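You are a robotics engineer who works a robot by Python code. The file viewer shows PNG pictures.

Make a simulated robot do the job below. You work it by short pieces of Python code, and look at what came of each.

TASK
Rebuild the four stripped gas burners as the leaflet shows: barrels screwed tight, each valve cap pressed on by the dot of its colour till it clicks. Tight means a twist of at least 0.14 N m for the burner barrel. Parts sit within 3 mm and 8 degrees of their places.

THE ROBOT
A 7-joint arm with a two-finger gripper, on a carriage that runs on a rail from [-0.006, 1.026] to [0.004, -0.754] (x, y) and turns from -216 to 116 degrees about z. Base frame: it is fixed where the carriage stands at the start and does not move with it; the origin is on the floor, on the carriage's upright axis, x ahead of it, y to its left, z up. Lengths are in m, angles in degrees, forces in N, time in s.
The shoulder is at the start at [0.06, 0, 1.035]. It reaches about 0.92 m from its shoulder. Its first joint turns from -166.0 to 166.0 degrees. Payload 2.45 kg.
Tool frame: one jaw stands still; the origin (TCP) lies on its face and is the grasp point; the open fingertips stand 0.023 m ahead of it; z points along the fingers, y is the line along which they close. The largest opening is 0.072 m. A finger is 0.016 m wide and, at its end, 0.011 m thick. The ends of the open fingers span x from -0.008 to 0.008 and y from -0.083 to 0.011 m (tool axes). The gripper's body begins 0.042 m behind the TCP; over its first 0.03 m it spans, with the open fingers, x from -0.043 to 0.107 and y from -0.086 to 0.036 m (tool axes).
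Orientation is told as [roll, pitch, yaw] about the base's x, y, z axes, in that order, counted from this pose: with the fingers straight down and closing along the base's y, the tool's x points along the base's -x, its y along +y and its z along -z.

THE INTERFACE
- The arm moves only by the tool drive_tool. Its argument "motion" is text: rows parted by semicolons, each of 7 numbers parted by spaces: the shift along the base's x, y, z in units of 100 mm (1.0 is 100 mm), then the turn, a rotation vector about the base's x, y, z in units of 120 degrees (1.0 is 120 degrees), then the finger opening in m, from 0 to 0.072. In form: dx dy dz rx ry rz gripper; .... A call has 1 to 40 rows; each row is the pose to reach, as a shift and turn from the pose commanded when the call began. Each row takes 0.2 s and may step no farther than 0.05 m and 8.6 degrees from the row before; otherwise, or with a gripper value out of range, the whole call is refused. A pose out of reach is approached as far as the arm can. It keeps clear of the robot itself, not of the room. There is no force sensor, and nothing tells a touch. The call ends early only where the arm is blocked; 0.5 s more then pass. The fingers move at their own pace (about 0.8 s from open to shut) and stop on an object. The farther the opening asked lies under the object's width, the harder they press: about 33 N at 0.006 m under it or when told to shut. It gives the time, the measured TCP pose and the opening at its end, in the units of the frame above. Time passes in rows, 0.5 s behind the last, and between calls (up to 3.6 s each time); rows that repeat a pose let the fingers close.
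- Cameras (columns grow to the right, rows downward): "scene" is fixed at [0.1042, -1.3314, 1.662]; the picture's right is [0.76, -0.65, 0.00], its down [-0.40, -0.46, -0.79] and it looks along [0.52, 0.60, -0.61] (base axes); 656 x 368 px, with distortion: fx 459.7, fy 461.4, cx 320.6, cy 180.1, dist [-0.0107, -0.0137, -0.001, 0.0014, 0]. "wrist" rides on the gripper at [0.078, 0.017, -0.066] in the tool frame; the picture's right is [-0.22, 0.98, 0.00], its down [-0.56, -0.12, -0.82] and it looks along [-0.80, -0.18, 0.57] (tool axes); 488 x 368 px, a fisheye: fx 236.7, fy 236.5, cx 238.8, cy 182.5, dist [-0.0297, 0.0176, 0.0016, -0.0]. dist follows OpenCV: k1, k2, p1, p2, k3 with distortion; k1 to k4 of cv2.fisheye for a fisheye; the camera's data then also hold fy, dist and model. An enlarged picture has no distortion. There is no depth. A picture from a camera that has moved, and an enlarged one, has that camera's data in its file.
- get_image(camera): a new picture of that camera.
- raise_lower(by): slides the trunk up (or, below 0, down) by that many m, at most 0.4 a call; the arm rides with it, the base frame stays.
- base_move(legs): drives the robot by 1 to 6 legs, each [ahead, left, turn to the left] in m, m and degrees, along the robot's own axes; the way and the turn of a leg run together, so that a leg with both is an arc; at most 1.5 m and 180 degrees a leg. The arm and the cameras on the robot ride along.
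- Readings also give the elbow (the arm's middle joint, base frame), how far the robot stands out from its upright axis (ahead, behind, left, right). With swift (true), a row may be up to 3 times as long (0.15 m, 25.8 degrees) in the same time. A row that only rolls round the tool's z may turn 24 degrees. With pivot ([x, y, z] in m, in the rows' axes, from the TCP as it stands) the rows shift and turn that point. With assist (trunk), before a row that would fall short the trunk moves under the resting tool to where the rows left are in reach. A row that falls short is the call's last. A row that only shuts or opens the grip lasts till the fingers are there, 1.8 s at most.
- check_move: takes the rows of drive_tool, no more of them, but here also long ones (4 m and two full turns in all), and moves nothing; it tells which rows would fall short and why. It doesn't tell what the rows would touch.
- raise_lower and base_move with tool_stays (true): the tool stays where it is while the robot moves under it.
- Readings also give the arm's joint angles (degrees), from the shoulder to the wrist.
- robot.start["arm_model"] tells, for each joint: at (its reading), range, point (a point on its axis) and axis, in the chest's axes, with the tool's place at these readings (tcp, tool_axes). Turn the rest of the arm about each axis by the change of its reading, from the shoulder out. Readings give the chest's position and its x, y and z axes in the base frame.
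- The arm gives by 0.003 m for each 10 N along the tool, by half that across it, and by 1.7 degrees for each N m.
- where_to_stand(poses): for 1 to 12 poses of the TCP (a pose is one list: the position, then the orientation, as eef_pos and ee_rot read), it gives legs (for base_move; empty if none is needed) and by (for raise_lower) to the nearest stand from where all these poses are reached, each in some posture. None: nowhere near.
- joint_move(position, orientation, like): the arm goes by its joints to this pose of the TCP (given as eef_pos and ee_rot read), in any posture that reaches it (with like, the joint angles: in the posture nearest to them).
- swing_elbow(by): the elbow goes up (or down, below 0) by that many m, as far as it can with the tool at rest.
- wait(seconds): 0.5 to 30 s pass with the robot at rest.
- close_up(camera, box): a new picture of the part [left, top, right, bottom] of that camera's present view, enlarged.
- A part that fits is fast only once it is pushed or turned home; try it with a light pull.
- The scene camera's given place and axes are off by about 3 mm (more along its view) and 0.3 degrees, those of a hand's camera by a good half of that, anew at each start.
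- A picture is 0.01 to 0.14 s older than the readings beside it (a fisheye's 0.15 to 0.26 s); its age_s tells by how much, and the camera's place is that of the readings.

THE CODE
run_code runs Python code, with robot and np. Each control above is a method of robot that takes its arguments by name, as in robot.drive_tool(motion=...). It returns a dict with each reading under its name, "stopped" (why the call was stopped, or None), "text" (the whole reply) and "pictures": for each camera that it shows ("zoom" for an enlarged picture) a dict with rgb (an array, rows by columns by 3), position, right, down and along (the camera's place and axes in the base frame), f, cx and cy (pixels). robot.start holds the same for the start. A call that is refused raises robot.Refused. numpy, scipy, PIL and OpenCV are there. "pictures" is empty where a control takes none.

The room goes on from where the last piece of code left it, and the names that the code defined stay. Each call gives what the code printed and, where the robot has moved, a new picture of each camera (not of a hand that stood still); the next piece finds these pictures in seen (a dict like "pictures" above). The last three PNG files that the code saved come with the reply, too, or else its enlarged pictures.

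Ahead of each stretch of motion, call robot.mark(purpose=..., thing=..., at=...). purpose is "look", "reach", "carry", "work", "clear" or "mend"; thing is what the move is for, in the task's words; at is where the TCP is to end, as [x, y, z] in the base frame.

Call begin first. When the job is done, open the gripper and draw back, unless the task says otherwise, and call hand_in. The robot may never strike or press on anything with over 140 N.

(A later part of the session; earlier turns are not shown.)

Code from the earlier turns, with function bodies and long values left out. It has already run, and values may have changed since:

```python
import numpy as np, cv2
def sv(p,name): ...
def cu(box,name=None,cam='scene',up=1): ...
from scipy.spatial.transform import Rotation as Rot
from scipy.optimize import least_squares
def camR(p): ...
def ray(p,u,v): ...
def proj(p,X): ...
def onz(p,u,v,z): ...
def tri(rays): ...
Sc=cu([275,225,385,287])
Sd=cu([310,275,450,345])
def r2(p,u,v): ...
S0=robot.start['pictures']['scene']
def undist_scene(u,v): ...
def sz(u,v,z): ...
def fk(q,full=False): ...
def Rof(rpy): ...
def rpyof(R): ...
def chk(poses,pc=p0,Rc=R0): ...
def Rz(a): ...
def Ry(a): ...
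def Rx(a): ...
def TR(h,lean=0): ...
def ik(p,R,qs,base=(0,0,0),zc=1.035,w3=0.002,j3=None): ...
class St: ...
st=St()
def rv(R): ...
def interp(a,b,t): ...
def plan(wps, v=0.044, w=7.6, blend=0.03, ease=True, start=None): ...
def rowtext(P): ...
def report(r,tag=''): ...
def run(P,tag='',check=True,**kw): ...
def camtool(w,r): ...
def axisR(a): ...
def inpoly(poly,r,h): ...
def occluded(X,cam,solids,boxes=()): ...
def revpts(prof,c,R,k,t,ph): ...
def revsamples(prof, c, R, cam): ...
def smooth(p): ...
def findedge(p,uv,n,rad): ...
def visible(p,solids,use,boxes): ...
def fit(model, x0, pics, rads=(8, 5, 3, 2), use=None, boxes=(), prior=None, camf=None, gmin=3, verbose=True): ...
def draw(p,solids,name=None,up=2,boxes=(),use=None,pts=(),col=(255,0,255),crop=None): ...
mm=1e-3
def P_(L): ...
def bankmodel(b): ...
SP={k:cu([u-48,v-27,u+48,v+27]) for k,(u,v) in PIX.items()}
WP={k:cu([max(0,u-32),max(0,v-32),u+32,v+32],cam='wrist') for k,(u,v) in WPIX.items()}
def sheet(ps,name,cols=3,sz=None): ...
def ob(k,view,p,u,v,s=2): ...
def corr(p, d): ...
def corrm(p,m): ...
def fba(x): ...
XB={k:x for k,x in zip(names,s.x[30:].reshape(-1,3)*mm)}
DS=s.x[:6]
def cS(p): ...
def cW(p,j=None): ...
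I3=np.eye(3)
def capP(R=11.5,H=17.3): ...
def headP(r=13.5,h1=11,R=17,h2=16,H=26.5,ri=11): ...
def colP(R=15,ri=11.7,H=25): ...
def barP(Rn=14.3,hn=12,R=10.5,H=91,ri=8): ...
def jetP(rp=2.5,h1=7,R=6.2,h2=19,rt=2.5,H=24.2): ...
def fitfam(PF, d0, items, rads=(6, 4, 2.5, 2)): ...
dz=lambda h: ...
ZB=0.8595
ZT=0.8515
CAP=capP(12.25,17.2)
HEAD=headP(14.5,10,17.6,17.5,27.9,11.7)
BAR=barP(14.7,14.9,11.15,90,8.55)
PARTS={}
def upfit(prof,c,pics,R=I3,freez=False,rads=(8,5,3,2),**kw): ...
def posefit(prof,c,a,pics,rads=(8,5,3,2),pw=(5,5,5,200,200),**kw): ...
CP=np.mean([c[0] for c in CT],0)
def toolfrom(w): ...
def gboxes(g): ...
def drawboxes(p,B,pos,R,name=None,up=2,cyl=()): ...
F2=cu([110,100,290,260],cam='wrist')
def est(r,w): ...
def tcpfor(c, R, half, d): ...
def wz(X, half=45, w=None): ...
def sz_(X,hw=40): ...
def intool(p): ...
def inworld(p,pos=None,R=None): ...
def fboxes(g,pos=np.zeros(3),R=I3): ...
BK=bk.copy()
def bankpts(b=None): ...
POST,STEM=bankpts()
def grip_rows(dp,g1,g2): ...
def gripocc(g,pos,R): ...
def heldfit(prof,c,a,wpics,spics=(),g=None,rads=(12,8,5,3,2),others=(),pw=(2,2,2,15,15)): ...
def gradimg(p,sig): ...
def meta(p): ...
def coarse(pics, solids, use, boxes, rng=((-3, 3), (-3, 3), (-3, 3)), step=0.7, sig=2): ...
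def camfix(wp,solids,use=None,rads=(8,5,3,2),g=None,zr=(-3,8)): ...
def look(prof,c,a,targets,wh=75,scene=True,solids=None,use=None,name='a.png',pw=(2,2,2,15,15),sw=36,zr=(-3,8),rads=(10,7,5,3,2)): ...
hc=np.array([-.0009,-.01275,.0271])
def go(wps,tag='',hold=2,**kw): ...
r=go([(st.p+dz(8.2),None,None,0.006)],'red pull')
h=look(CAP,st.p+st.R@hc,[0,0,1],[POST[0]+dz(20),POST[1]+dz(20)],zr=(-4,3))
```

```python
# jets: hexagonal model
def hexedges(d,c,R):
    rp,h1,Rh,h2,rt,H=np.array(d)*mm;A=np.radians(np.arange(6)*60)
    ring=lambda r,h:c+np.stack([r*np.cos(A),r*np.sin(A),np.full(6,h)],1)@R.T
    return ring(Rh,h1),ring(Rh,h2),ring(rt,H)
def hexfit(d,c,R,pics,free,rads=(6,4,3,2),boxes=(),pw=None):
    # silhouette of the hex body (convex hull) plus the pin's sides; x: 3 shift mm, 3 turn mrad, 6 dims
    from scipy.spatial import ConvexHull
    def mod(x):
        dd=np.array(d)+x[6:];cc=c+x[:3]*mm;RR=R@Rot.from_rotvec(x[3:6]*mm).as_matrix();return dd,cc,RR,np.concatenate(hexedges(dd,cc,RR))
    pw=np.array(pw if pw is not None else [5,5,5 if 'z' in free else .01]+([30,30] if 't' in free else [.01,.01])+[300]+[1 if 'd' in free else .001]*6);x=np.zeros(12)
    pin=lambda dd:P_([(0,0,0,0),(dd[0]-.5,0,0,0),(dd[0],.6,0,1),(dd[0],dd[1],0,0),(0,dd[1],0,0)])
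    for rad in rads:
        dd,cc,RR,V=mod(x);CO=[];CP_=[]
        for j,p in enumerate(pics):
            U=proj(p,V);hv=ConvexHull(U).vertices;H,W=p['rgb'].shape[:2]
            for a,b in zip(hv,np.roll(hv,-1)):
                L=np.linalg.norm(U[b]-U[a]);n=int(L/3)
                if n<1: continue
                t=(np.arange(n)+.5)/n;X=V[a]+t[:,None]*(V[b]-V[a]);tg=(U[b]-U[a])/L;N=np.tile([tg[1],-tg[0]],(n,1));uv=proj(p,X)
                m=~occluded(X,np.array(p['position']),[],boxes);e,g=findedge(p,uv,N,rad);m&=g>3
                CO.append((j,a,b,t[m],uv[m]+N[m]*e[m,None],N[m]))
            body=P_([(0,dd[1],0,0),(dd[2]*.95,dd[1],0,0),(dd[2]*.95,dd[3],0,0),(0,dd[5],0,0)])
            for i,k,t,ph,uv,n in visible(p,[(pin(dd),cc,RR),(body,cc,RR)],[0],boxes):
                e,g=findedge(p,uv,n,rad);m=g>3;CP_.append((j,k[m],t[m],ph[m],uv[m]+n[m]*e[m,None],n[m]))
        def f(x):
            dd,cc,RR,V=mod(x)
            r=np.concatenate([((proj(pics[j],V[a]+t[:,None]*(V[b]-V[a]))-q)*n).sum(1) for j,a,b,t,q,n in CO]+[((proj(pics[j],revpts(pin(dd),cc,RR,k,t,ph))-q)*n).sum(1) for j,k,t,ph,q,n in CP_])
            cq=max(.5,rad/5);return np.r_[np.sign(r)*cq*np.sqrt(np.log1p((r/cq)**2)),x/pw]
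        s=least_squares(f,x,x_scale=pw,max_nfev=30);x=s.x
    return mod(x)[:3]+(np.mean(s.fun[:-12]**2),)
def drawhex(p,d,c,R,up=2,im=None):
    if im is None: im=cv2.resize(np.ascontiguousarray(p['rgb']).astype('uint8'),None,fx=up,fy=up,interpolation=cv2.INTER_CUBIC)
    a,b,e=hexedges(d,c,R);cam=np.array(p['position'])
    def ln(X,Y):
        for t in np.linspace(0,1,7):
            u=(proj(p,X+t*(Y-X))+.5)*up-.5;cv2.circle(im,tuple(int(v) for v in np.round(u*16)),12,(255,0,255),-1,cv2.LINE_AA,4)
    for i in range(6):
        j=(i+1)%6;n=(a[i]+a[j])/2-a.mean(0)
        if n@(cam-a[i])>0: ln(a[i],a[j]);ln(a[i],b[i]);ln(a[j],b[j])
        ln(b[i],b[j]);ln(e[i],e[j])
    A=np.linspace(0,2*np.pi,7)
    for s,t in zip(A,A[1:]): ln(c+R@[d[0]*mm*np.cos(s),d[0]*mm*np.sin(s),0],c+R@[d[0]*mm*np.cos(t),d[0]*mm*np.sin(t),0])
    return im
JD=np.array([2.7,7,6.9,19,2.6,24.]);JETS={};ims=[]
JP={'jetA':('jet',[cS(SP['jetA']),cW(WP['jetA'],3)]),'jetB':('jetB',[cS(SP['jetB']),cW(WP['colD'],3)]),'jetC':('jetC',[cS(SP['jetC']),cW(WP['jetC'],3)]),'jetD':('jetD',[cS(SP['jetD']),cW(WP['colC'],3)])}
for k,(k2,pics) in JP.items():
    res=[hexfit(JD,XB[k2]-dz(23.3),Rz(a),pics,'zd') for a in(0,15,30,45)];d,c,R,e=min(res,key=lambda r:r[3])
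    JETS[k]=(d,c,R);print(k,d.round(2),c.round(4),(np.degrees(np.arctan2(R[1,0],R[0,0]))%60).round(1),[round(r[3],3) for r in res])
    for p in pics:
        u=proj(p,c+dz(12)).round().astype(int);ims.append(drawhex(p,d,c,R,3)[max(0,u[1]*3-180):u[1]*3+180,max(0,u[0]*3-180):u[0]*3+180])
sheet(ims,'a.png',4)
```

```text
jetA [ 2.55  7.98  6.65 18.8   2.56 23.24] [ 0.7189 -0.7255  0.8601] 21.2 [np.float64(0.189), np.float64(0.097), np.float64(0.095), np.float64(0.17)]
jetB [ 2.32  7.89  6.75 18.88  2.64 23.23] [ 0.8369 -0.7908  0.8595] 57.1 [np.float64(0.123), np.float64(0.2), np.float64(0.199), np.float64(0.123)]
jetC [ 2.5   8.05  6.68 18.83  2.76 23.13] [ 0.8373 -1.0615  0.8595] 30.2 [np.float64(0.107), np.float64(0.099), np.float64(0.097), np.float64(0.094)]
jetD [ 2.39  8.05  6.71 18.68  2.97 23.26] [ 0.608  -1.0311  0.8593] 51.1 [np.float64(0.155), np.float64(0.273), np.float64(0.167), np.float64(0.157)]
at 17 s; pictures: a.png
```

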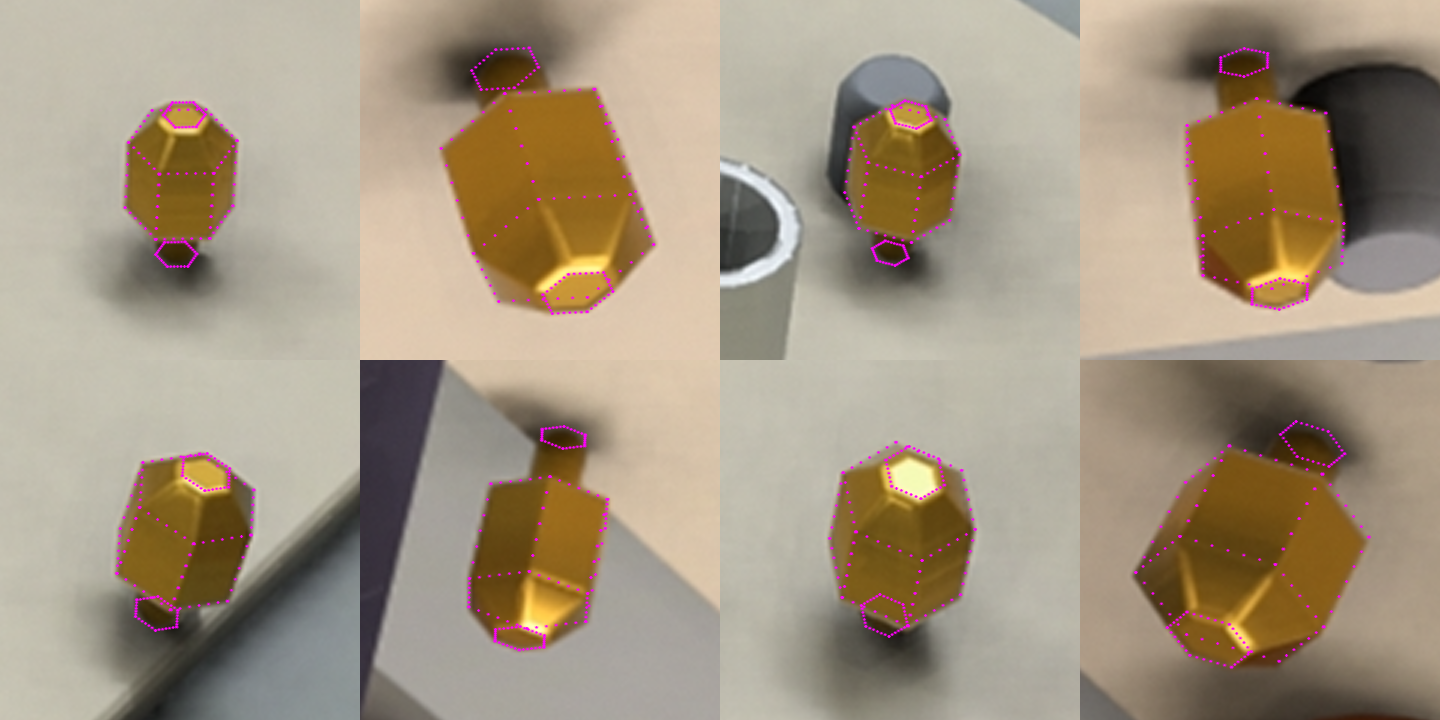

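```python
JD=np.array([2.5,8,6.7,18.8,2.7,23.2]);JET=jetP(2.5,8,6.3,18.8,2.6,23.2)
for k,(d,c,R) in JETS.items(): PARTS[k]=(JET,np.r_[c[:2],ZB],R)
Sc0=corr(S0,DS);szc=lambda u,v,z:onz(Sc0,*undist_scene(u,v),z)
LA,LB=szc(309,135,ZT),szc(412.5,194.5,ZT);print(LA,LB)
ld=(LB-LA)/np.linalg.norm(LB-LA)
o,d=ray(Sc0,*undist_scene(460,91));LT=o+d*((LB-o)@ld)/(d@ld);print(LT,np.degrees(np.arctan2(np.hypot(*(LT-LB)[:2]),(LT-LB)[2])))
lu=(LT-LB)/np.linalg.norm(LT-LB);ln_=np.cross(ld,lu)
print('table front',szc(135,127,ZT),szc(385,368,ZT),szc(270,250,ZT))
def sdbox(P,c,R,lo,hi):
    L=(P-c)@R;lo=np.array(lo);hi=np.array(hi);q=np.abs(L-(lo+hi)/2)-(hi-lo)/2
    return np.linalg.norm(np.maximum(q,0),axis=1)+np.minimum(q.max(1),0)
def sdcyl(P,c,R,r,h0,h1):
    L=(P-c)@R;q=np.stack([np.hypot(L[:,0],L[:,1])-r,np.abs(L[:,2]-(h0+h1)/2)-(h1-h0)/2],1)
    return np.linalg.norm(np.maximum(q,0),axis=1)+np.minimum(q.max(1),0)
def cyls(prof):
    if prof is BAR: return [(.0147,0,.015),(.0112,0,.09)]
    if prof is HEAD: return [(.0146,0,.028),(.0177,.014,.028)]
    return [(max(x[0] for x in prof),0,max(x[1] for x in prof))]
PEGS=[XB['peg2']+(XB['peg4']-XB['peg2'])*(i-1)/2 for i in range(4)]
Rbd=Rz(1.35)
def obstacles(skip=()):
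    O={'table':lambda P:sdbox(P,np.zeros(3),I3,(.503,-1.2,.80),(1.6,.11,ZT)),'board':lambda P:sdbox(P,np.array([.5439,-.6139,0]),Rbd,(0,-.46,.84),(.34,0,ZB)),
       'leaflet':lambda P:sdbox(P,LA,np.stack([ld,lu,ln_],1),(0,0,-.002),(np.linalg.norm(LB-LA),np.linalg.norm(LT-LB),.002)),
       'bank':lambda P:sdbox(P,POST[0],Rz(BK[3]),(-.042,-.08,-.025),(.283,.032,0)),'nipple':lambda P:sdbox(P,POST[0],Rz(BK[3]),(-.075,-.006,-.018),(-.04,.006,-.006))}
    for i in range(4):
        O['peg%d'%(i+1)]=lambda P,c=PEGS[i]:sdcyl(P,np.r_[c[:2],ZB],I3,.007,0,.0157)
        O['sock%d'%(i+1)]=lambda P,c=XB['sock%d'%(i+1)]:sdcyl(P,np.r_[c[:2],ZB],I3,.0078,0,.0115)
        O['post%d'%(i+1)]=lambda P,c=POST[i]:np.minimum(sdcyl(P,c,I3,.0113,0,.027),sdcyl(P,c,I3,.008,0,.0357))
        O['stem%d'%(i+1)]=lambda P,c=STEM[i]:np.minimum(sdcyl(P,c,I3,.0075,0,.006),sdcyl(P,c,I3,.003,0,.0165))
    for k,(pr,c,R) in PARTS.items(): O[k]=lambda P,pr=pr,c=c,R=R:np.min([sdcyl(P,c,R,*x) for x in cyls(pr)],0)
    return {k:v for k,v in O.items() if k not in skip}
def boxpts(lo,hi,s):
    G=np.stack(np.meshgrid(*[np.linspace(a,b,max(2,int(np.ceil((b-a)/s))+1)) for a,b in zip(lo,hi)],indexing='ij'),-1).reshape(-1,3)
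    return G[(np.isclose(G,lo)|np.isclose(G,hi)).any(1)]
def ringpts(r,zs,n=36): return np.array([[r*np.cos(a),r*np.sin(a),z] for z in zs for a in np.arange(n)*2*np.pi/n])
FING=np.concatenate([boxpts((-.008,0,.0),(.008,.012,.023),.003),boxpts((-.009,0,-.042),(.009,.015,0),.005)])
BODY=np.concatenate([boxpts((-.019,-.083,-.08),(.019,.036,-.042),.008),boxpts((-.043,-.017,-.1),(-.02,.017,-.055),.008),boxpts((.074,.003,-.09),(.107,.035,-.058),.008),boxpts((.03,.002,-.095),(.08,.025,-.068),.008),
    ringpts(.037,[-.08,-.09,-.1,-.11]),ringpts(.042,[-.12,-.135]),ringpts(.058,[-.15,-.165,-.18,-.2])])
def gpts(g): return np.concatenate([FING,FING*[1,-1,1]-[0,g+.003,0]]),BODY
def clear(p,R,g,skip=(),O=None,top=3):
    O=O or obstacles(skip);F,Bd=gpts(g);P=np.concatenate([F,Bd])@R.T+p;n=len(F);out=[]
    for k,f in O.items():
        d=f(P);out+=[(round(d[:n].min()*1000,1),'F:'+k),(round(d[n:].min()*1000,1),'B:'+k)]
    return [(float(a),b) for a,b in sorted(out)[:top]]
def reach(p,R,base,zc=1.035):
    s=np.array([base[0]+.06*np.cos(np.radians(base[2])),base[1]+.06*np.sin(np.radians(base[2])),zc]);return round(float(np.linalg.norm(p-R[:,2]*.1816-s)),4)
def TL(h,lean): return TR(h+180,-lean)   # camera on the low side, fingers lean toward azimuth h
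PARTS['red']=(CAP,STEM[0]+dz(6),I3)
BASE=(0.003,-0.546,-0.35)
for k,i,leans in(('blue',3,(22,25,28)),('green',2,(20,23,26))):
  for lean in leans:
    for hp,hq in((-20,18),(-32,25)):
        c=PARTS[k][1]+dz(11);R=TL(hp,lean);p=tcpfor(c,R,.0128+.003,.017);R2=TL(hq,lean);p2=tcpfor(STEM[i]+dz(17),R2,.0128,.017)
        print(k,lean,hp,hq,reach(p,R,BASE),clear(p,R,.036,[k]),reach(p2,R2,BASE),clear(p2,R2,.034,[k]))
```

```text
[ 0.92763058 -0.31709639  0.8515    ] [ 0.95062541 -0.74288531  0.8515    ]
[ 1.09718106 -0.73497054  1.11698376] 28.935435884206907
table front [0.50661181 0.10274123 0.8515    ] [ 0.51085788 -1.04969638  0.8515    ] [ 0.52382309 -0.65953846  0.8515    ]
blue 22 -20 18 0.5548 [(2.5, 'F:board'), (10.5, 'F:table'), (23.6, 'B:colB')] 0.7278 [(6.6, 'F:stem4'), (8.4, 'F:bank'), (18.2, 'F:post4')]
blue 22 -32 25 0.5589 [(2.5, 'F:board'), (10.5, 'F:table'), (24.2, 'B:colB')] 0.7266 [(6.6, 'F:stem4'), (8.4, 'F:bank'), (19.1, 'F:post4')]
blue 25 -20 18 0.5451 [(2.2, 'F:board'), (10.2, 'F:table'), (16.9, 'B:colB')] 0.7181 [(6.4, 'F:stem4'), (8.2, 'F:bank'), (18.1, 'F:post4')]
blue 25 -32 25 0.5494 [(2.2, 'F:board'), (10.2, 'F:table'), (17.7, 'B:colB')] 0.7169 [(6.4, 'F:stem4'), (8.2, 'F:bank'), (19.0, 'F:post4')]
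blue 28 -20 18 0.5357 [(2.0, 'F:board'), (10.0, 'F:table'), (10.1, 'B:colB')] 0.7085 [(6.3, 'F:stem4'), (7.9, 'F:bank'), (18.1, 'F:post4')]
blue 28 -32 25 0.5401 [(2.0, 'F:board'), (10.0, 'F:table'), (11.5, 'B:colB')] 0.7074 [(6.3, 'F:stem4'), (7.9, 'F:bank'), (18.9, 'F:post4')]
green 20 -20 18 0.7193 [(2.6, 'F:board'), (10.6, 'F:table'), (41.3, 'B:colC')] 0.6647 [(6.7, 'F:stem3'), (8.6, 'F:bank'), (18.2, 'F:post3')]
green 20 -32 25 0.7211 [(2.6, 'F:board'), (10.6, 'F:table'), (44.9, 'B:board')] 0.663 [(6.7, 'F:stem3'), (8.6, 'F:bank'), (19.2, 'F:post3')]
green 23 -20 18 0.7097 [(2.4, 'F:board'), (10.4, 'F:table'), (36.4, 'B:sock3')] 0.6548 [(6.5, 'F:stem3'), (8.4, 'F:bank'), (18.2, 'F:post3')]
green 23 -32 25 0.7113 [(2.4, 'F:board'), (10.4, 'F:table'), (38.2, 'B:board')] 0.6531 [(6.5, 'F:stem3'), (8.4, 'F:bank'), (19.1, 'F:post3')]
green 26 -20 18 0.7004 [(2.1, 'F:board'), (10.1, 'F:table'), (30.8, 'B:sock3')] 0.6451 [(6.4, 'F:stem3'), (8.1, 'F:bank'), (18.1, 'F:post3')]
green 26 -32 25 0.7017 [(2.1, 'F:board'), (10.1, 'F:table'), (31.5, 'B:board')] 0.6434 [(6.4, 'F:stem3'), (8.1, 'F:bank'), (19.0, 'F:post3')]
at 17 s; pictures: none, as the robot has not moved
```

```python
def pathclear(P,skip=(),held=None,top=4):
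    O=obstacles(skip);best={};prev=(st.p,st.R,st.g)
    for n,x in enumerate(P):
        for t in(.5,1):
            p,R,g=interp(prev,x,t);g=max(g,held[3]) if held else g
            L=clear(p,R,g,O=O,top=6)
            if held:
                H=np.concatenate([ringpts(r,np.linspace(a,b,max(2,int((b-a)/.008))),12) for r,a,b in cyls(held[0])])@(R@held[2]).T+p+R@held[1]
                L+=[(round(float(f(H).min())*1000,1),'H:'+k) for k,f in O.items()]
            for d,k in L:
                if d<best.get(k,(99,))[0]: best[k]=(d,n)
        prev=x
    return sorted([(d,k,n) for k,(d,n) in best.items()])[:top]
def release(g=0.036,side=0.002):
    p=st.p+st.R[:,1]*side;return [(st.p-0*dz(1),st.R,g),(p,st.R,g)]
def pick_look(k,prof=None,wh=70,extra=(),freez=True):
    pr,c,R=PARTS[k];w=robot.get_image(camera='wrist')['pictures']['wrist'];mid=c+R[:,2]*pr[-1][1]*.5
    W=inworld(wz(mid,wh,w));B=fboxes(st.last['finger_gap'],st.p,st.R)
    s=coarse([W],[PARTS[k]],[0],B,((-4,4),(-4,4),(-2,2)))
    x=fit(lambda x:[(pr,c+x*mm,R)],s,[W],(8,5,3,2),boxes=B,prior=lambda x:x/np.array([3,3,1.]))
    c2=c+x*mm;S=sz_(mid,36)
    sheet([draw(W,[(pr,c2,R)],boxes=B),drawboxes(S,gboxes(st.last['finger_gap']+.003)[:2],st.p-x*mm,st.R)[:,200:1112]],'a.png',2)
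    print('seen - expected mm',x.round(2),'base in tool',(st.R.T@(c2-st.p)*1000).round(2));return c2
k='blue';Rg=TL(0,25);pg=tcpfor(PARTS[k][1]+dz(11.5),Rg,.0128+.0035,.017)
robot.mark(purpose='clear',thing='red valve cap',at=(st.p+dz(45)).tolist())
p_=st.p-dz(1.5)
P1=[(p_,st.R,0.036)];P1+=plan([(p_+st.R[:,1]*.002+dz(6),None,None,0.02),(p_+dz(60)+[0,-.01,0],None,None),(pg+dz(60),Rg,None),(pg,Rg,None,0.022)],start=P1[0],blend=0.035)
print(pathclear(P1,['red','blue']))
run(P1[:4],'red clear')
```

```text
[(2.7, 'F:board', 18), (7.2, 'F:stem1', 0), (9.5, 'F:bank', 0), (10.7, 'F:table', 18)]
red clear t 18.1 stop None pos [ 0.5867 -0.2872  0.9663] meas-cmd mm [ 1.3  1.3 -0.9] deg [0.1  0.28 0.  ] gap 0.0363 q [-34.0, 42.3, -11.4, 85.3, -7.3, 61.0, 3.3] base [0.0033, -0.5455, -0.7] chest z 1.0348
at 18 s; pictures: scene, wrist
```

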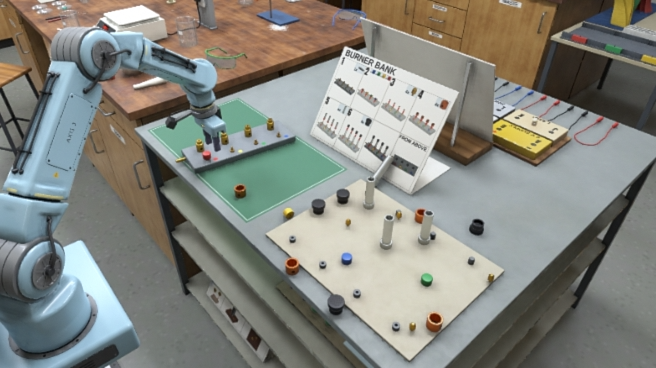

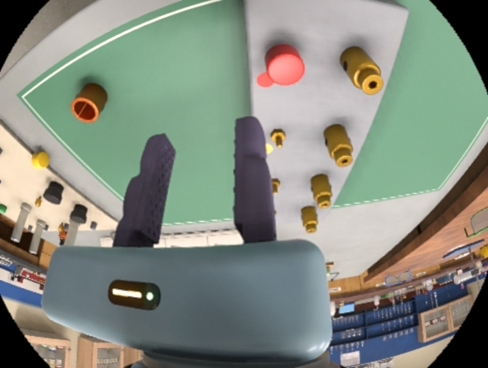

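```python
robot.mark(purpose='reach',thing='blue valve cap',at=pg.tolist())
r=go([(pg+dz(60),Rg,None),(pg,Rg,None,0.022)],'blue pre',blend=0.035)
c2=pick_look('blue')
```

```text
blue pre t 21.7 stop None pos [ 0.6276 -0.7954  0.8864] meas-cmd mm [-0.  -1.4 -0.1] deg [-0.18  0.2   0.12] gap 0.0363 q [33.2, 47.0, 10.3, 96.4, 9.6, 17.9, -45.4] base [0.0033, -0.5455, -0.8] chest z 1.0342
fit n 62 med px 0.41
seen - expected mm [-4.44  2.56  2.23] base in tool [  7.94 -13.74  23.52]
at 22 s; pictures: scene, wrist, a.png
```

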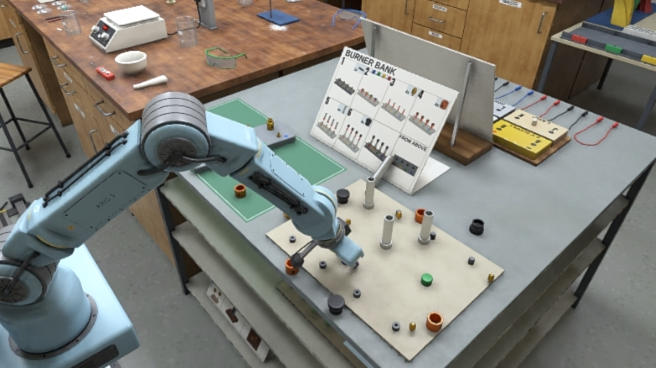

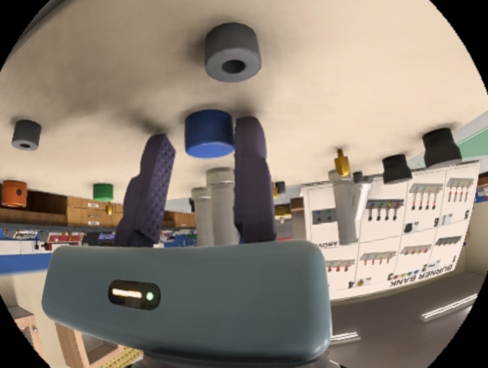

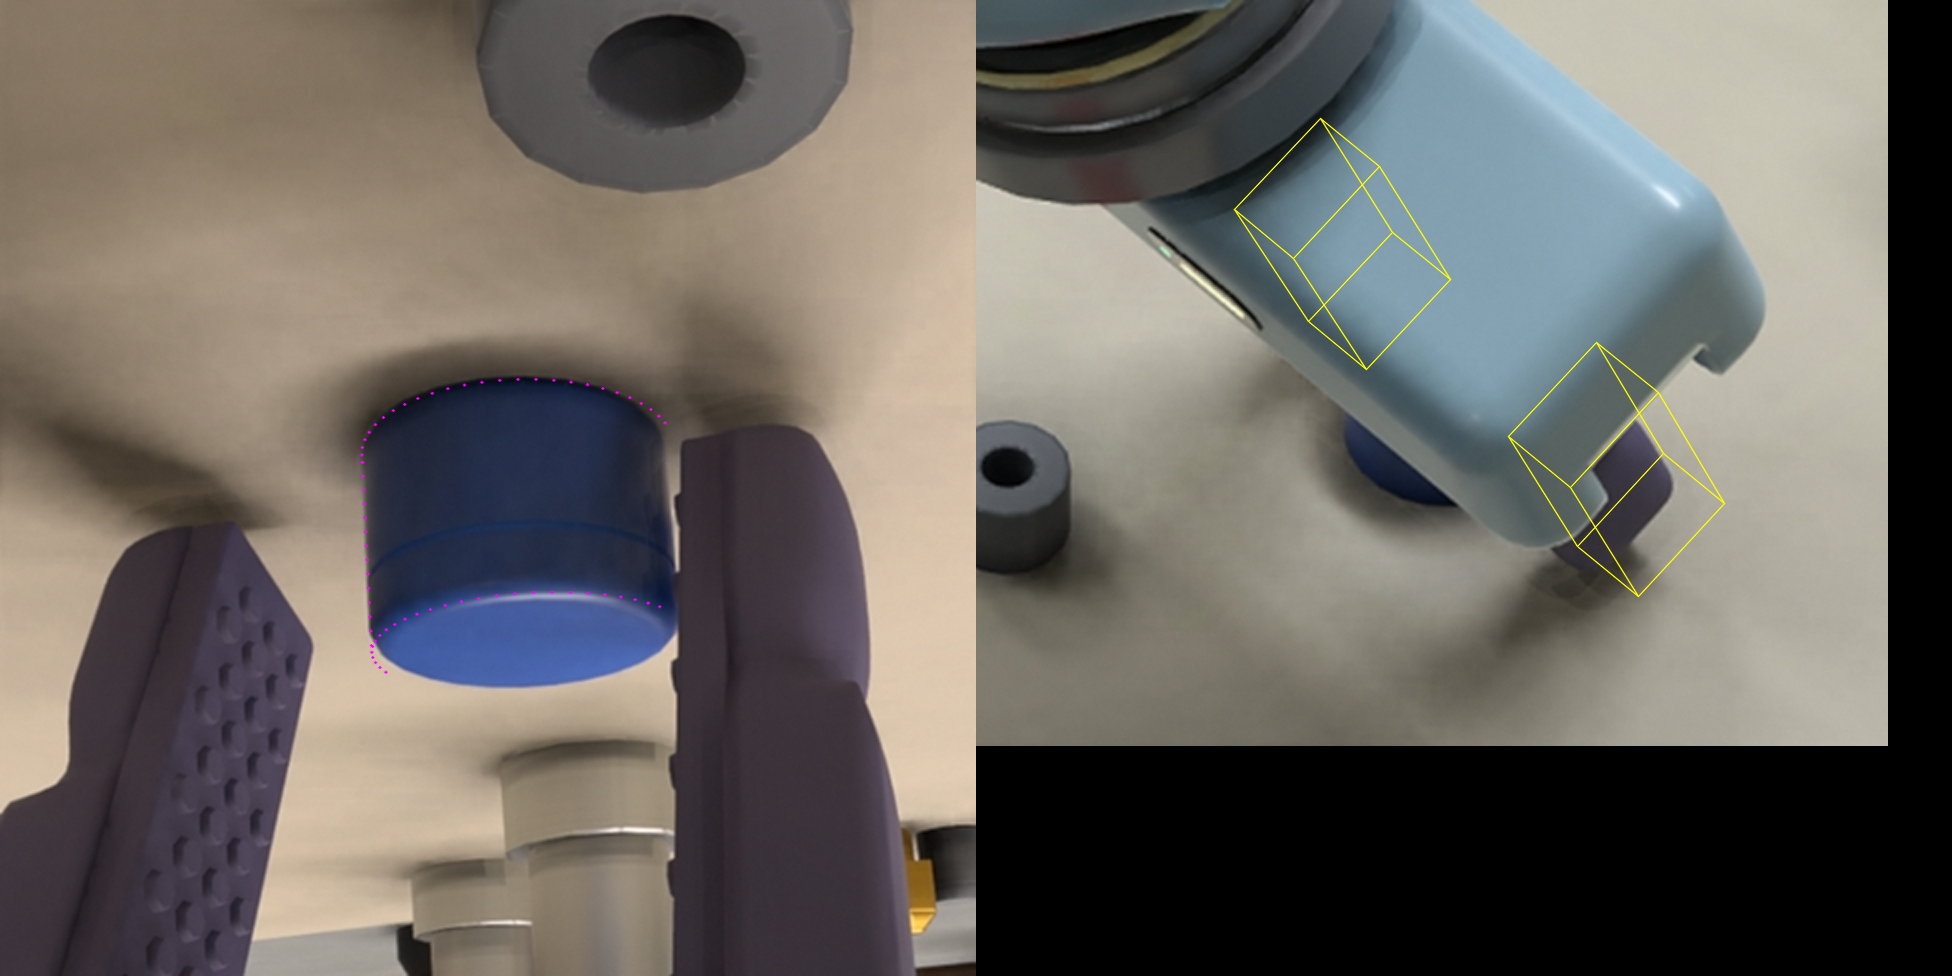

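```python
CAPo=CAP
CAP=P_([(0,11,0,0),(3,11,0,0),(3,0,1,0),(12.25,0,1,1),(12.25,15.9,0,0),(11.85,16.85,1,0),(10.9,17.2,0,0),(0,17.2,0,0)])
for k,v in list(PARTS.items()):
    if v[0] is CAPo: PARTS[k]=(CAP,)+v[1:]
SOCK=P_([(0,0,0,0),(7.6,0,1,1),(7.6,11.2,1,0),(3.1,11.2,1,0),(3.1,3,0,0),(0,3,0,0)])
def sockP(R,H,r): return P_([(0,0,0,0),(R,0,1,1),(R,H,1,0),(r,H,1,0),(r,3,0,0),(0,3,0,0)])
x,ims=fitfam(sockP,[7.6,11.5,3.1],[(k,np.r_[XB[k][:2],ZB],pp) for k,pp in(('sock1',[cS(Sc)]),('sock2',[]),('sock3',[cS(Sd)]),('sock4',[cW(WP['colC'],3),cW(F2,3)]))],rads=(4,3,2))
SOCK=sockP(*x[:3]);SOCKS=[(SOCK,v*mm,I3) for v in x[3:].reshape(4,3)]
def world(skip=()): return bankmodel(BK)+SOCKS+[v for k,v in PARTS.items() if k not in skip]
def pick_look(k,marks=(),wh=70,zr=(-3,3)):
    pr,c,R=PARTS[k];w=robot.get_image(camera='wrist')['pictures']['wrist'];mid=c+R[:,2]*pr[-1][1]*.5
    W=[wz(mid,wh,w)]+[wz(t,45,w) for t in marks];WS=world()
    use=[i for i,s in enumerate(WS) if s[0] is not JET and np.linalg.norm(s[1]-c)<.2]
    d=camfix(W,WS,use=use,zr=zr);wp=[corr(inworld(p),d) for p in W];pos=st.p+d[:3]*mm;B=fboxes(st.last['finger_gap'],pos,st.R);S=sz_(mid,36)
    im=drawboxes(S,gboxes(st.last['finger_gap']+.003)[:2],pos,st.R)[:746,200:1112]
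    sm=np.concatenate([cv2.resize(draw(p,WS,use=use,boxes=B,up=1),(230,230),interpolation=cv2.INTER_AREA) for p in wp[1:]]+[np.zeros((230,912,3),'uint8')],1)[:,:912]
    sheet([draw(wp[0],WS,use=use,boxes=B),np.concatenate([im,sm],0)],'a.png',2)
    Rc=Rot.from_rotvec(d[3:]*mm).as_matrix()@st.R;pc=wp[0]['position']-Rc@CP
    ct=Rc.T@(c-pc);print('cam corr',d.round(2),'base in tool',(ct*1000).round(2));st.W,st.S,st.d=wp,S,d
    return ct
ct=pick_look('blue',[SOCKS[1][1]+dz(6),SOCKS[2][1]+dz(6),PARTS['headA'][1]+dz(10)])
```

```text
fit n 700 med px 0.19
[ 7.93 10.87  3.18]
sock1 [ 579.7 -676.2  859.5]
sock2 [ 582.1 -786.3  859.7]
sock3 [ 584.6 -896.4  859.7]
sock4 [  587.3 -1006.4   859.8]
fit n 556 med px 0.43
cam corr [ 0.19 -0.8   0.23 -5.02 -1.53  0.89] base in tool [  5.37 -15.32  27.8 ]
at 22 s; pictures: a.png
```

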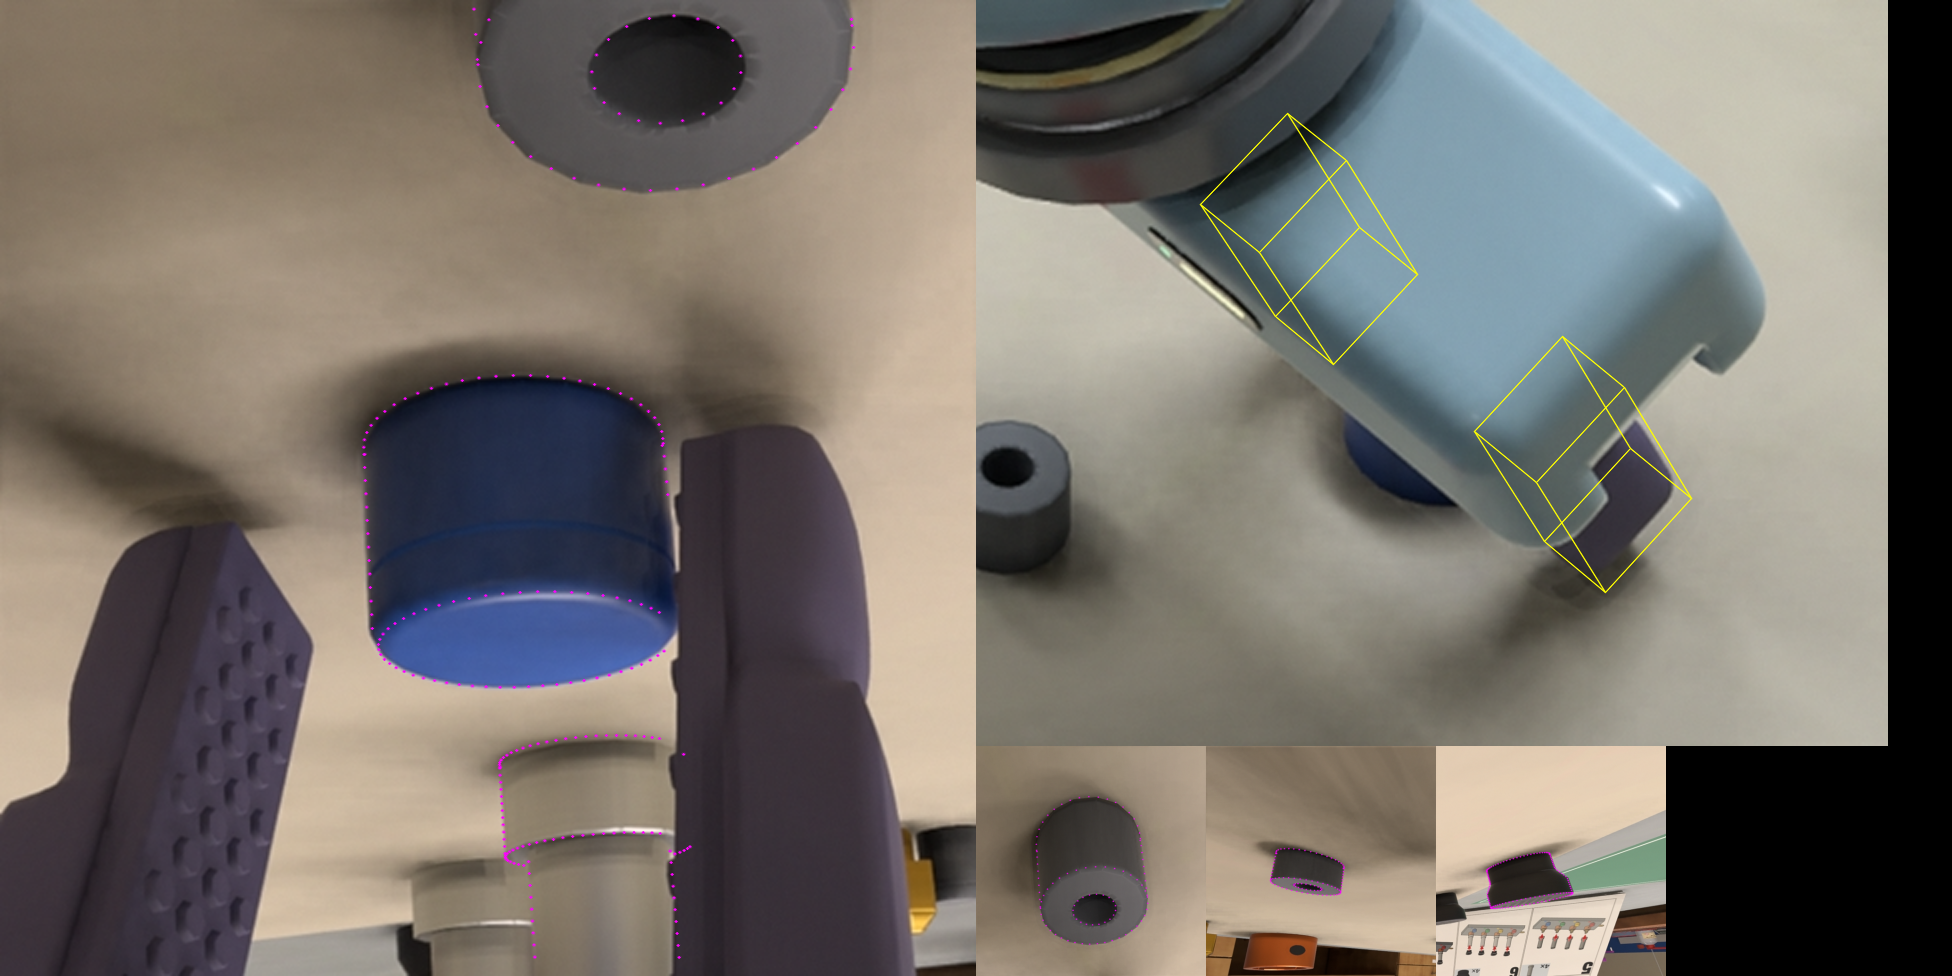

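```python
def close_on(ct,yheld,width,leave=0.0006,tag='close',g2=None,dx=0):
    dp=st.R[:,1]*(ct[1]-yheld+leave)+st.R[:,0]*dx
    P=[(st.p+dp,st.R,width+.004),(st.p+dp,st.R,max(0,width-.0075) if g2 is None else g2)]
    run(P,tag);return np.array([ct[0]-dx,yheld,ct[2]])
hc=close_on(ct,-.0129,.0245,tag='blue close');ha=st.R.T@[0,0,1]
i=3;Rp=TL(14,25);ph=STEM[i]+dz(22)-Rp@hc;print(reach(ph,Rp,BASE),reach(ph-dz(23),Rp,BASE))
del PARTS['blue']
P=plan([(st.p+dz(75),None,None),([0.66,-0.55,0.975],TL(7,25),None),(ph+dz(35),Rp,None),(ph,None,None,0.02)],blend=0.05);P+=[P[-1]]*2
print(pathclear(P,held=(CAP,hc,axisR(ha),.0232),top=6))
robot.mark(purpose='carry',thing='blue valve cap',at=(ph-dz(16)).tolist())
run(P,'blue hover')
h=look(CAP,st.p+st.R@hc,st.R@ha,[POST[3]+dz(20),POST[2]+dz(20),STEM[2]+dz(8)],solids=world(),zr=(-3,3));print((h[1]-STEM[i])*1000)
```

```text
blue close t 22.4 stop None pos [ 0.6277 -0.796   0.8854] meas-cmd mm [ 0.1 -0.2 -1.1] deg [ 0.18 -0.1  -0.02] gap 0.0242 q [34.0, 47.2, 11.1, 96.2, 9.7, 17.9, -45.9] base [0.0033, -0.5455, -0.8] chest z 1.0342
0.7207 0.7194
[(6.0, 'H:board', 0), (9.3, 'F:board', 0), (10.8, 'H:stem4', 17), (13.8, 'F:stem4', 17), (14.0, 'H:table', 0), (17.3, 'F:table', 0)]
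blue hover t 26.6 stop None pos [ 0.8129 -0.2823  0.9253] meas-cmd mm [ 0.4 -1.  -0.3] deg [-0.18 -0.04 -0.28] gap 0.0234 q [-23.9, 70.9, -12.5, 34.0, -5.3, 59.4, -12.7] base [0.0033, -0.5455, -0.8] chest z 1.0346
fit n 486 med px 0.35
fit n 127 med px 0.36
cam corr [-0.53  0.18  0.52 -1.04 -7.07 -4.25] in tool [  4.3  -14.08  27.34] axis [0.002 0.001 1.   ]
[ 0.51081727 -0.77777711 23.39248935]
at 27 s; pictures: scene, wrist, a.png
```

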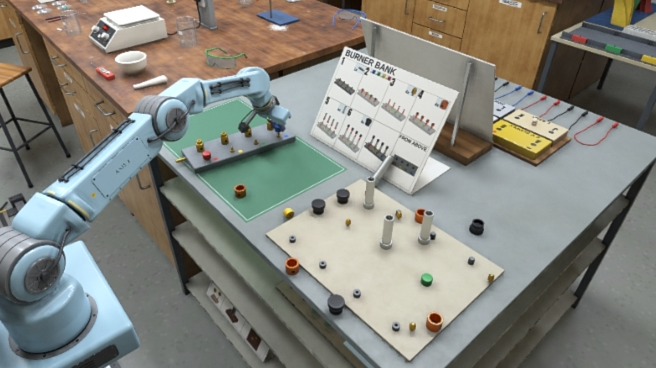

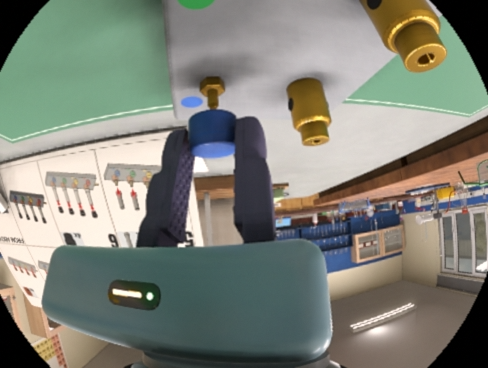

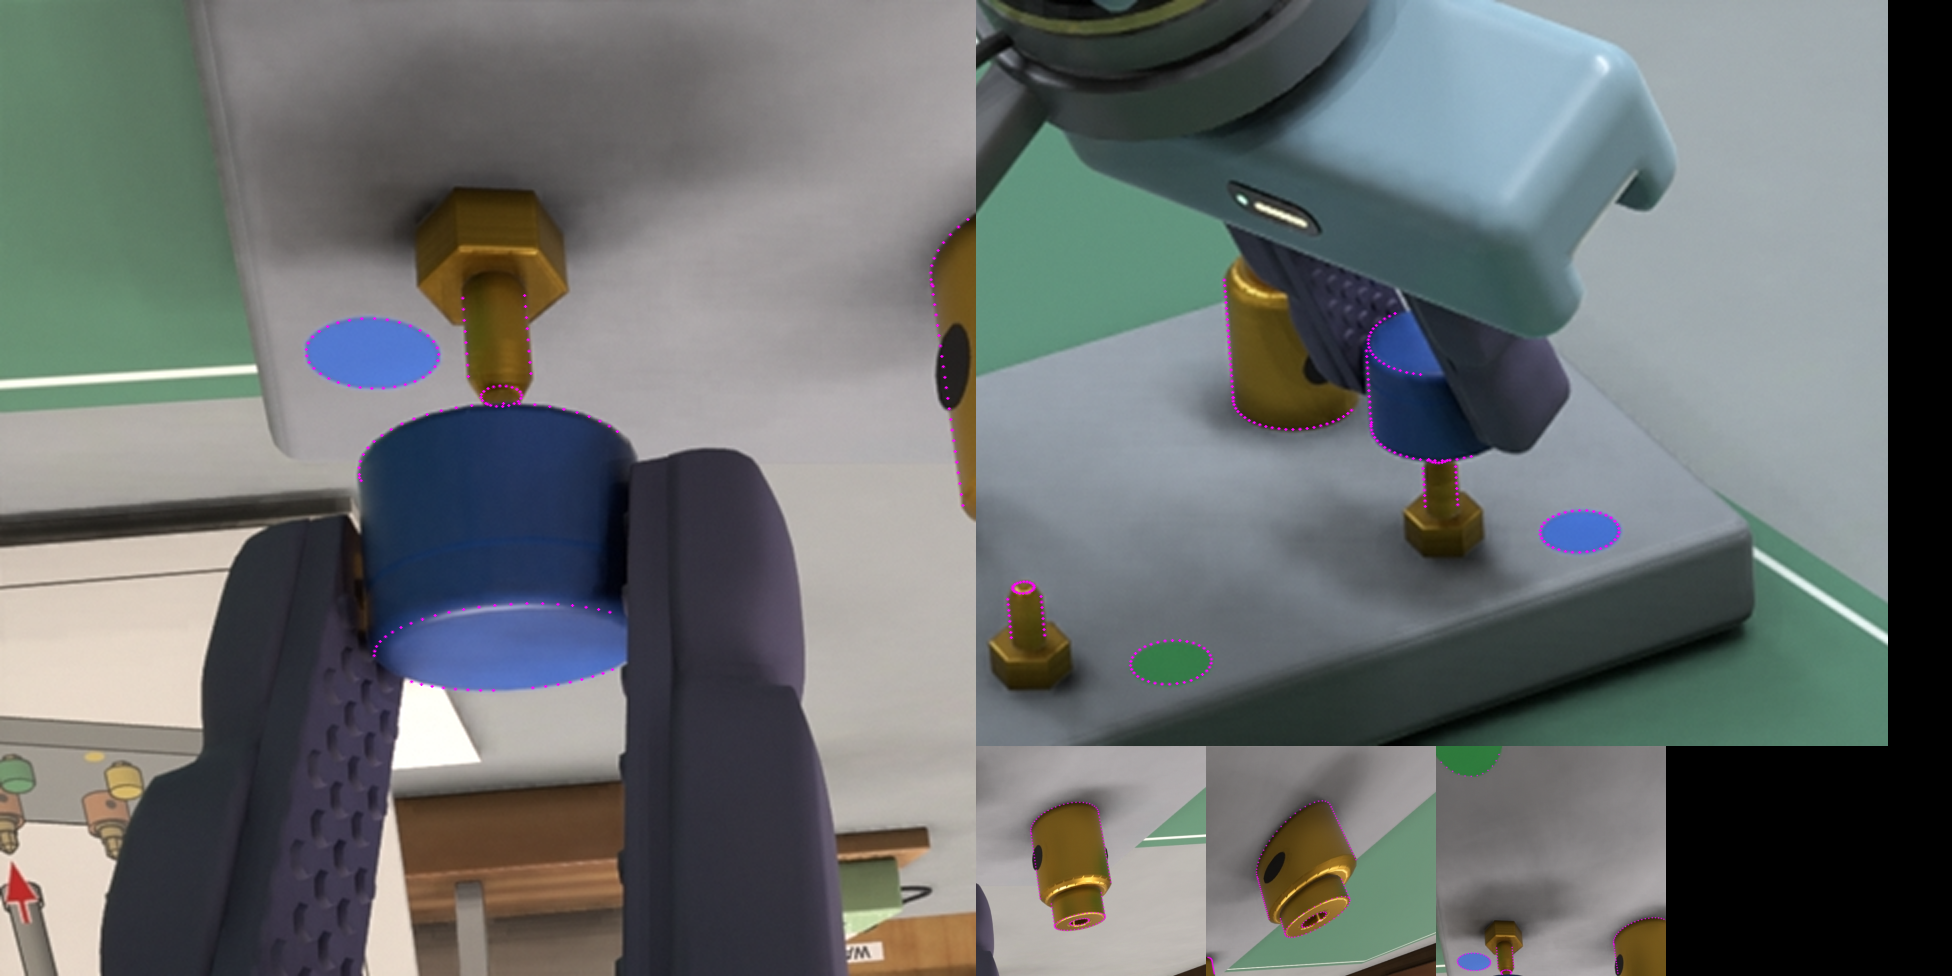

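```python
def give(F,R=None):
    R=st.R if R is None else R
    return R@np.diag([.00015,.00015,.0003])@R.T@np.array(F,float)
def put(off,down,F,thing,v=0.006,first=3.5,purpose='work',R=None):
    # off: part's offset from its axis (mm), down: way to the seat (mm)
    p1=st.p-np.array([off[0],off[1],first])*mm;ps=p1.copy();ps[2]=st.p[2]-down*mm;st.seat=ps
    pe=ps+give([0,0,-F],R);robot.mark(purpose=purpose,thing=thing,at=ps.tolist())
    return go([(p1,R,None,0.004),(ps+dz(1),None,None,v),(pe,None,None,0.004)],'put',blend=0.002)
def pull(F,thing):
    robot.mark(purpose='work',thing=thing,at=st.seat.tolist())
    return go([(st.seat+give([0,0,F]),None,None,0.006)],'pull')
r=put([0.5,-0.8],23.4-6,22,'blue valve cap')
h=look(CAP,st.p+st.R@st.hc,[0,0,1],[POST[3]+dz(20),POST[2]+dz(20)],solids=world(),zr=(0,12));print((h[1]-STEM[i])*1000)
```

```text
put t 28.4 stop None pos [ 0.812  -0.2807  0.9074] meas-cmd mm [-1.2 -0.5  5.2] deg [-0.08 -0.43 -0.29] gap 0.0234 q [-23.9, 72.0, -12.2, 34.8, -4.7, 56.8, -11.7] base [0.0033, -0.5456, -0.8] chest z 1.0343
fit n 338 med px 0.45
fit n 126 med px 0.25
cam corr [-1.38 -0.14  5.92 -2.15 -9.8  -3.76] in tool [  4.09 -14.18  27.15] axis [-0.003  0.005  1.   ]
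[ 0.51344563 -0.06083701  5.6436922 ]
at 28 s; pictures: scene, wrist, a.png
```

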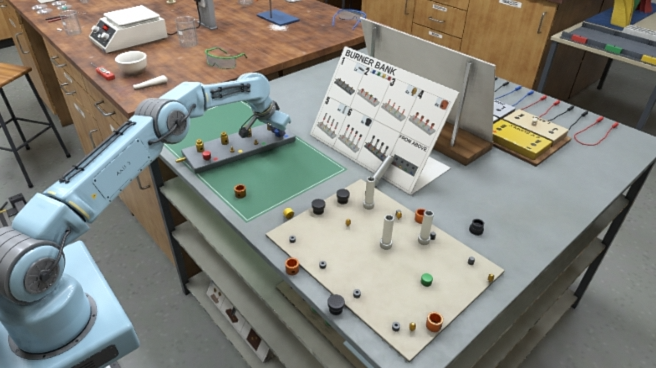

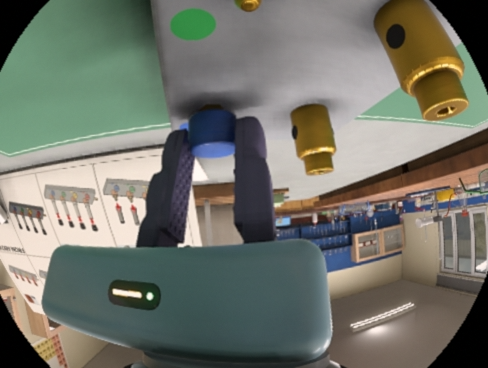

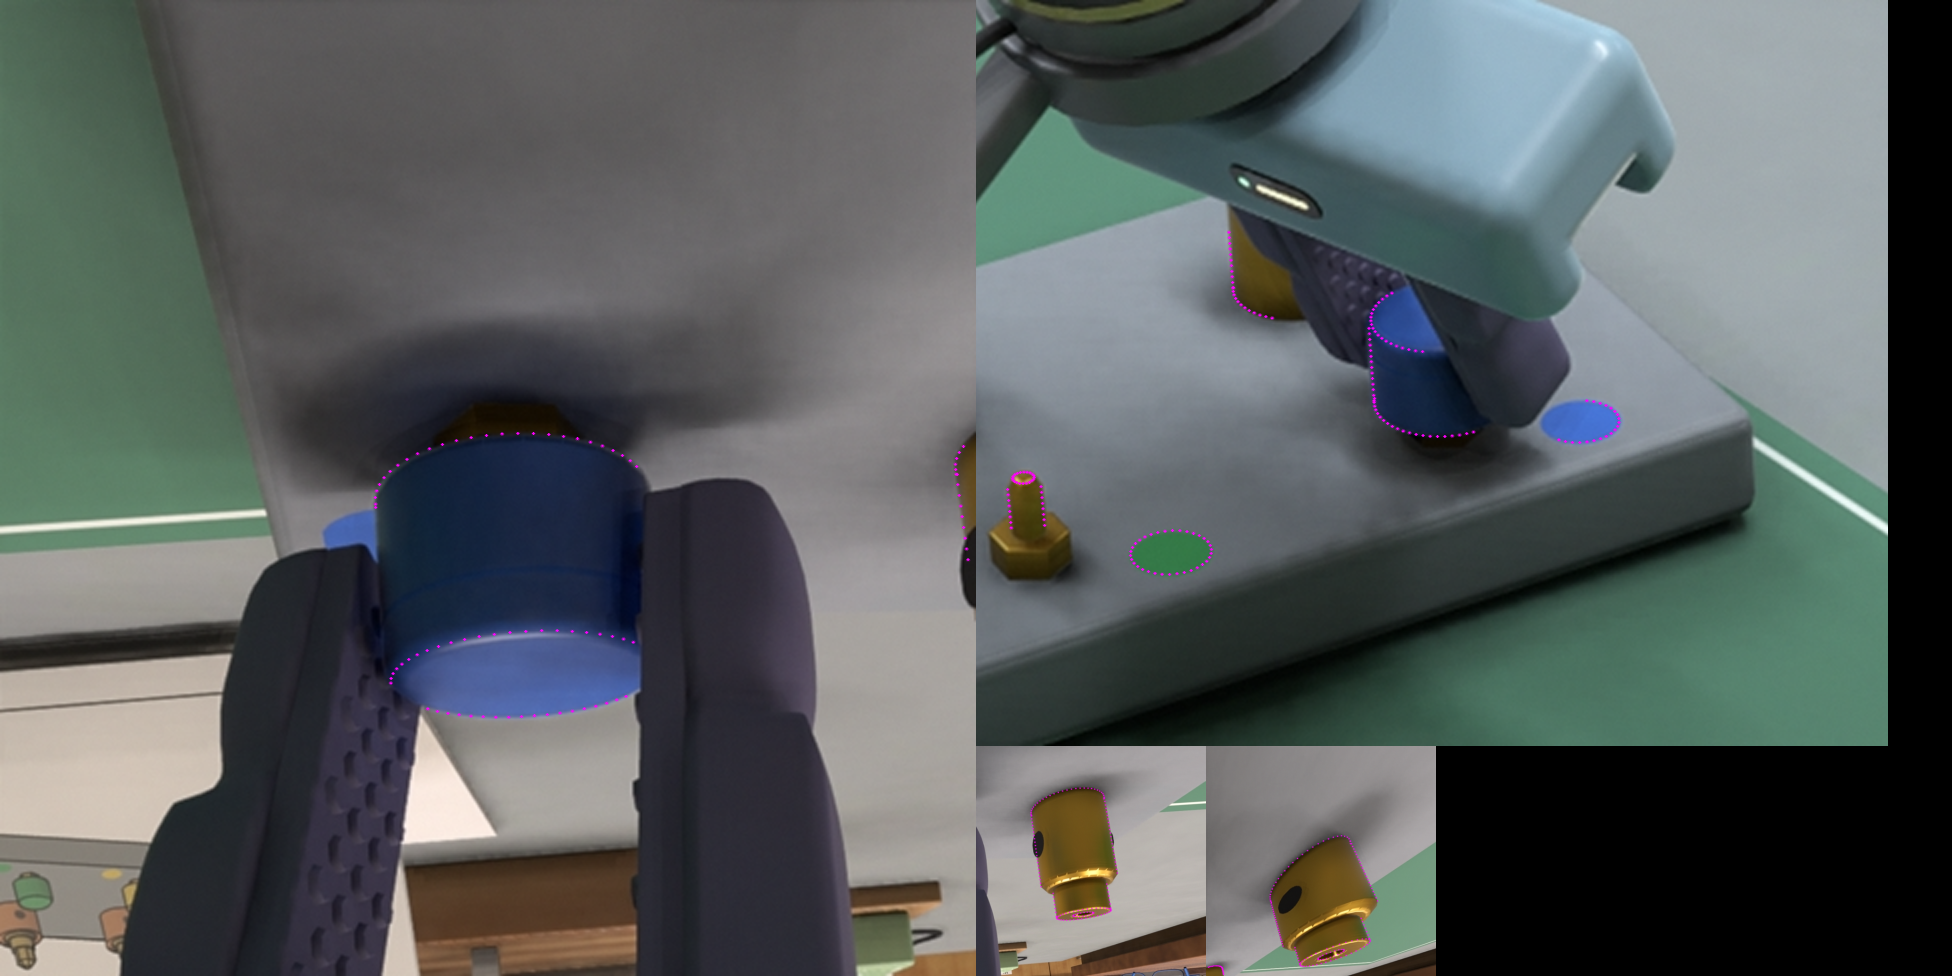

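```python
r=pull(5.5,'blue valve cap')
h=look(CAP,st.p+st.R@st.hc,[0,0,1],[POST[3]+dz(20),POST[2]+dz(20)],solids=world(),zr=(-4,3));print((h[1]-STEM[i])*1000)
```

```text
pull t 29.5 stop None pos [ 0.8121 -0.2808  0.9075] meas-cmd mm [ 0.4 -0.2 -2.2] deg [ 0.22 -0.15 -0.22] gap 0.0234 q [-23.8, 71.7, -11.9, 35.2, -4.5, 56.8, -12.0] base [0.0033, -0.5455, -0.7] chest z 1.0344
fit n 310 med px 0.44
fit n 129 med px 0.27
cam corr [ 0.39  0.21 -0.85  0.83 -4.98 -5.02] in tool [  4.59 -14.15  27.46] axis [ 0.004 -0.005  1.   ]
[ 0.43674005 -0.1426129   5.88767576]
at 30 s; pictures: scene, wrist, a.png
```

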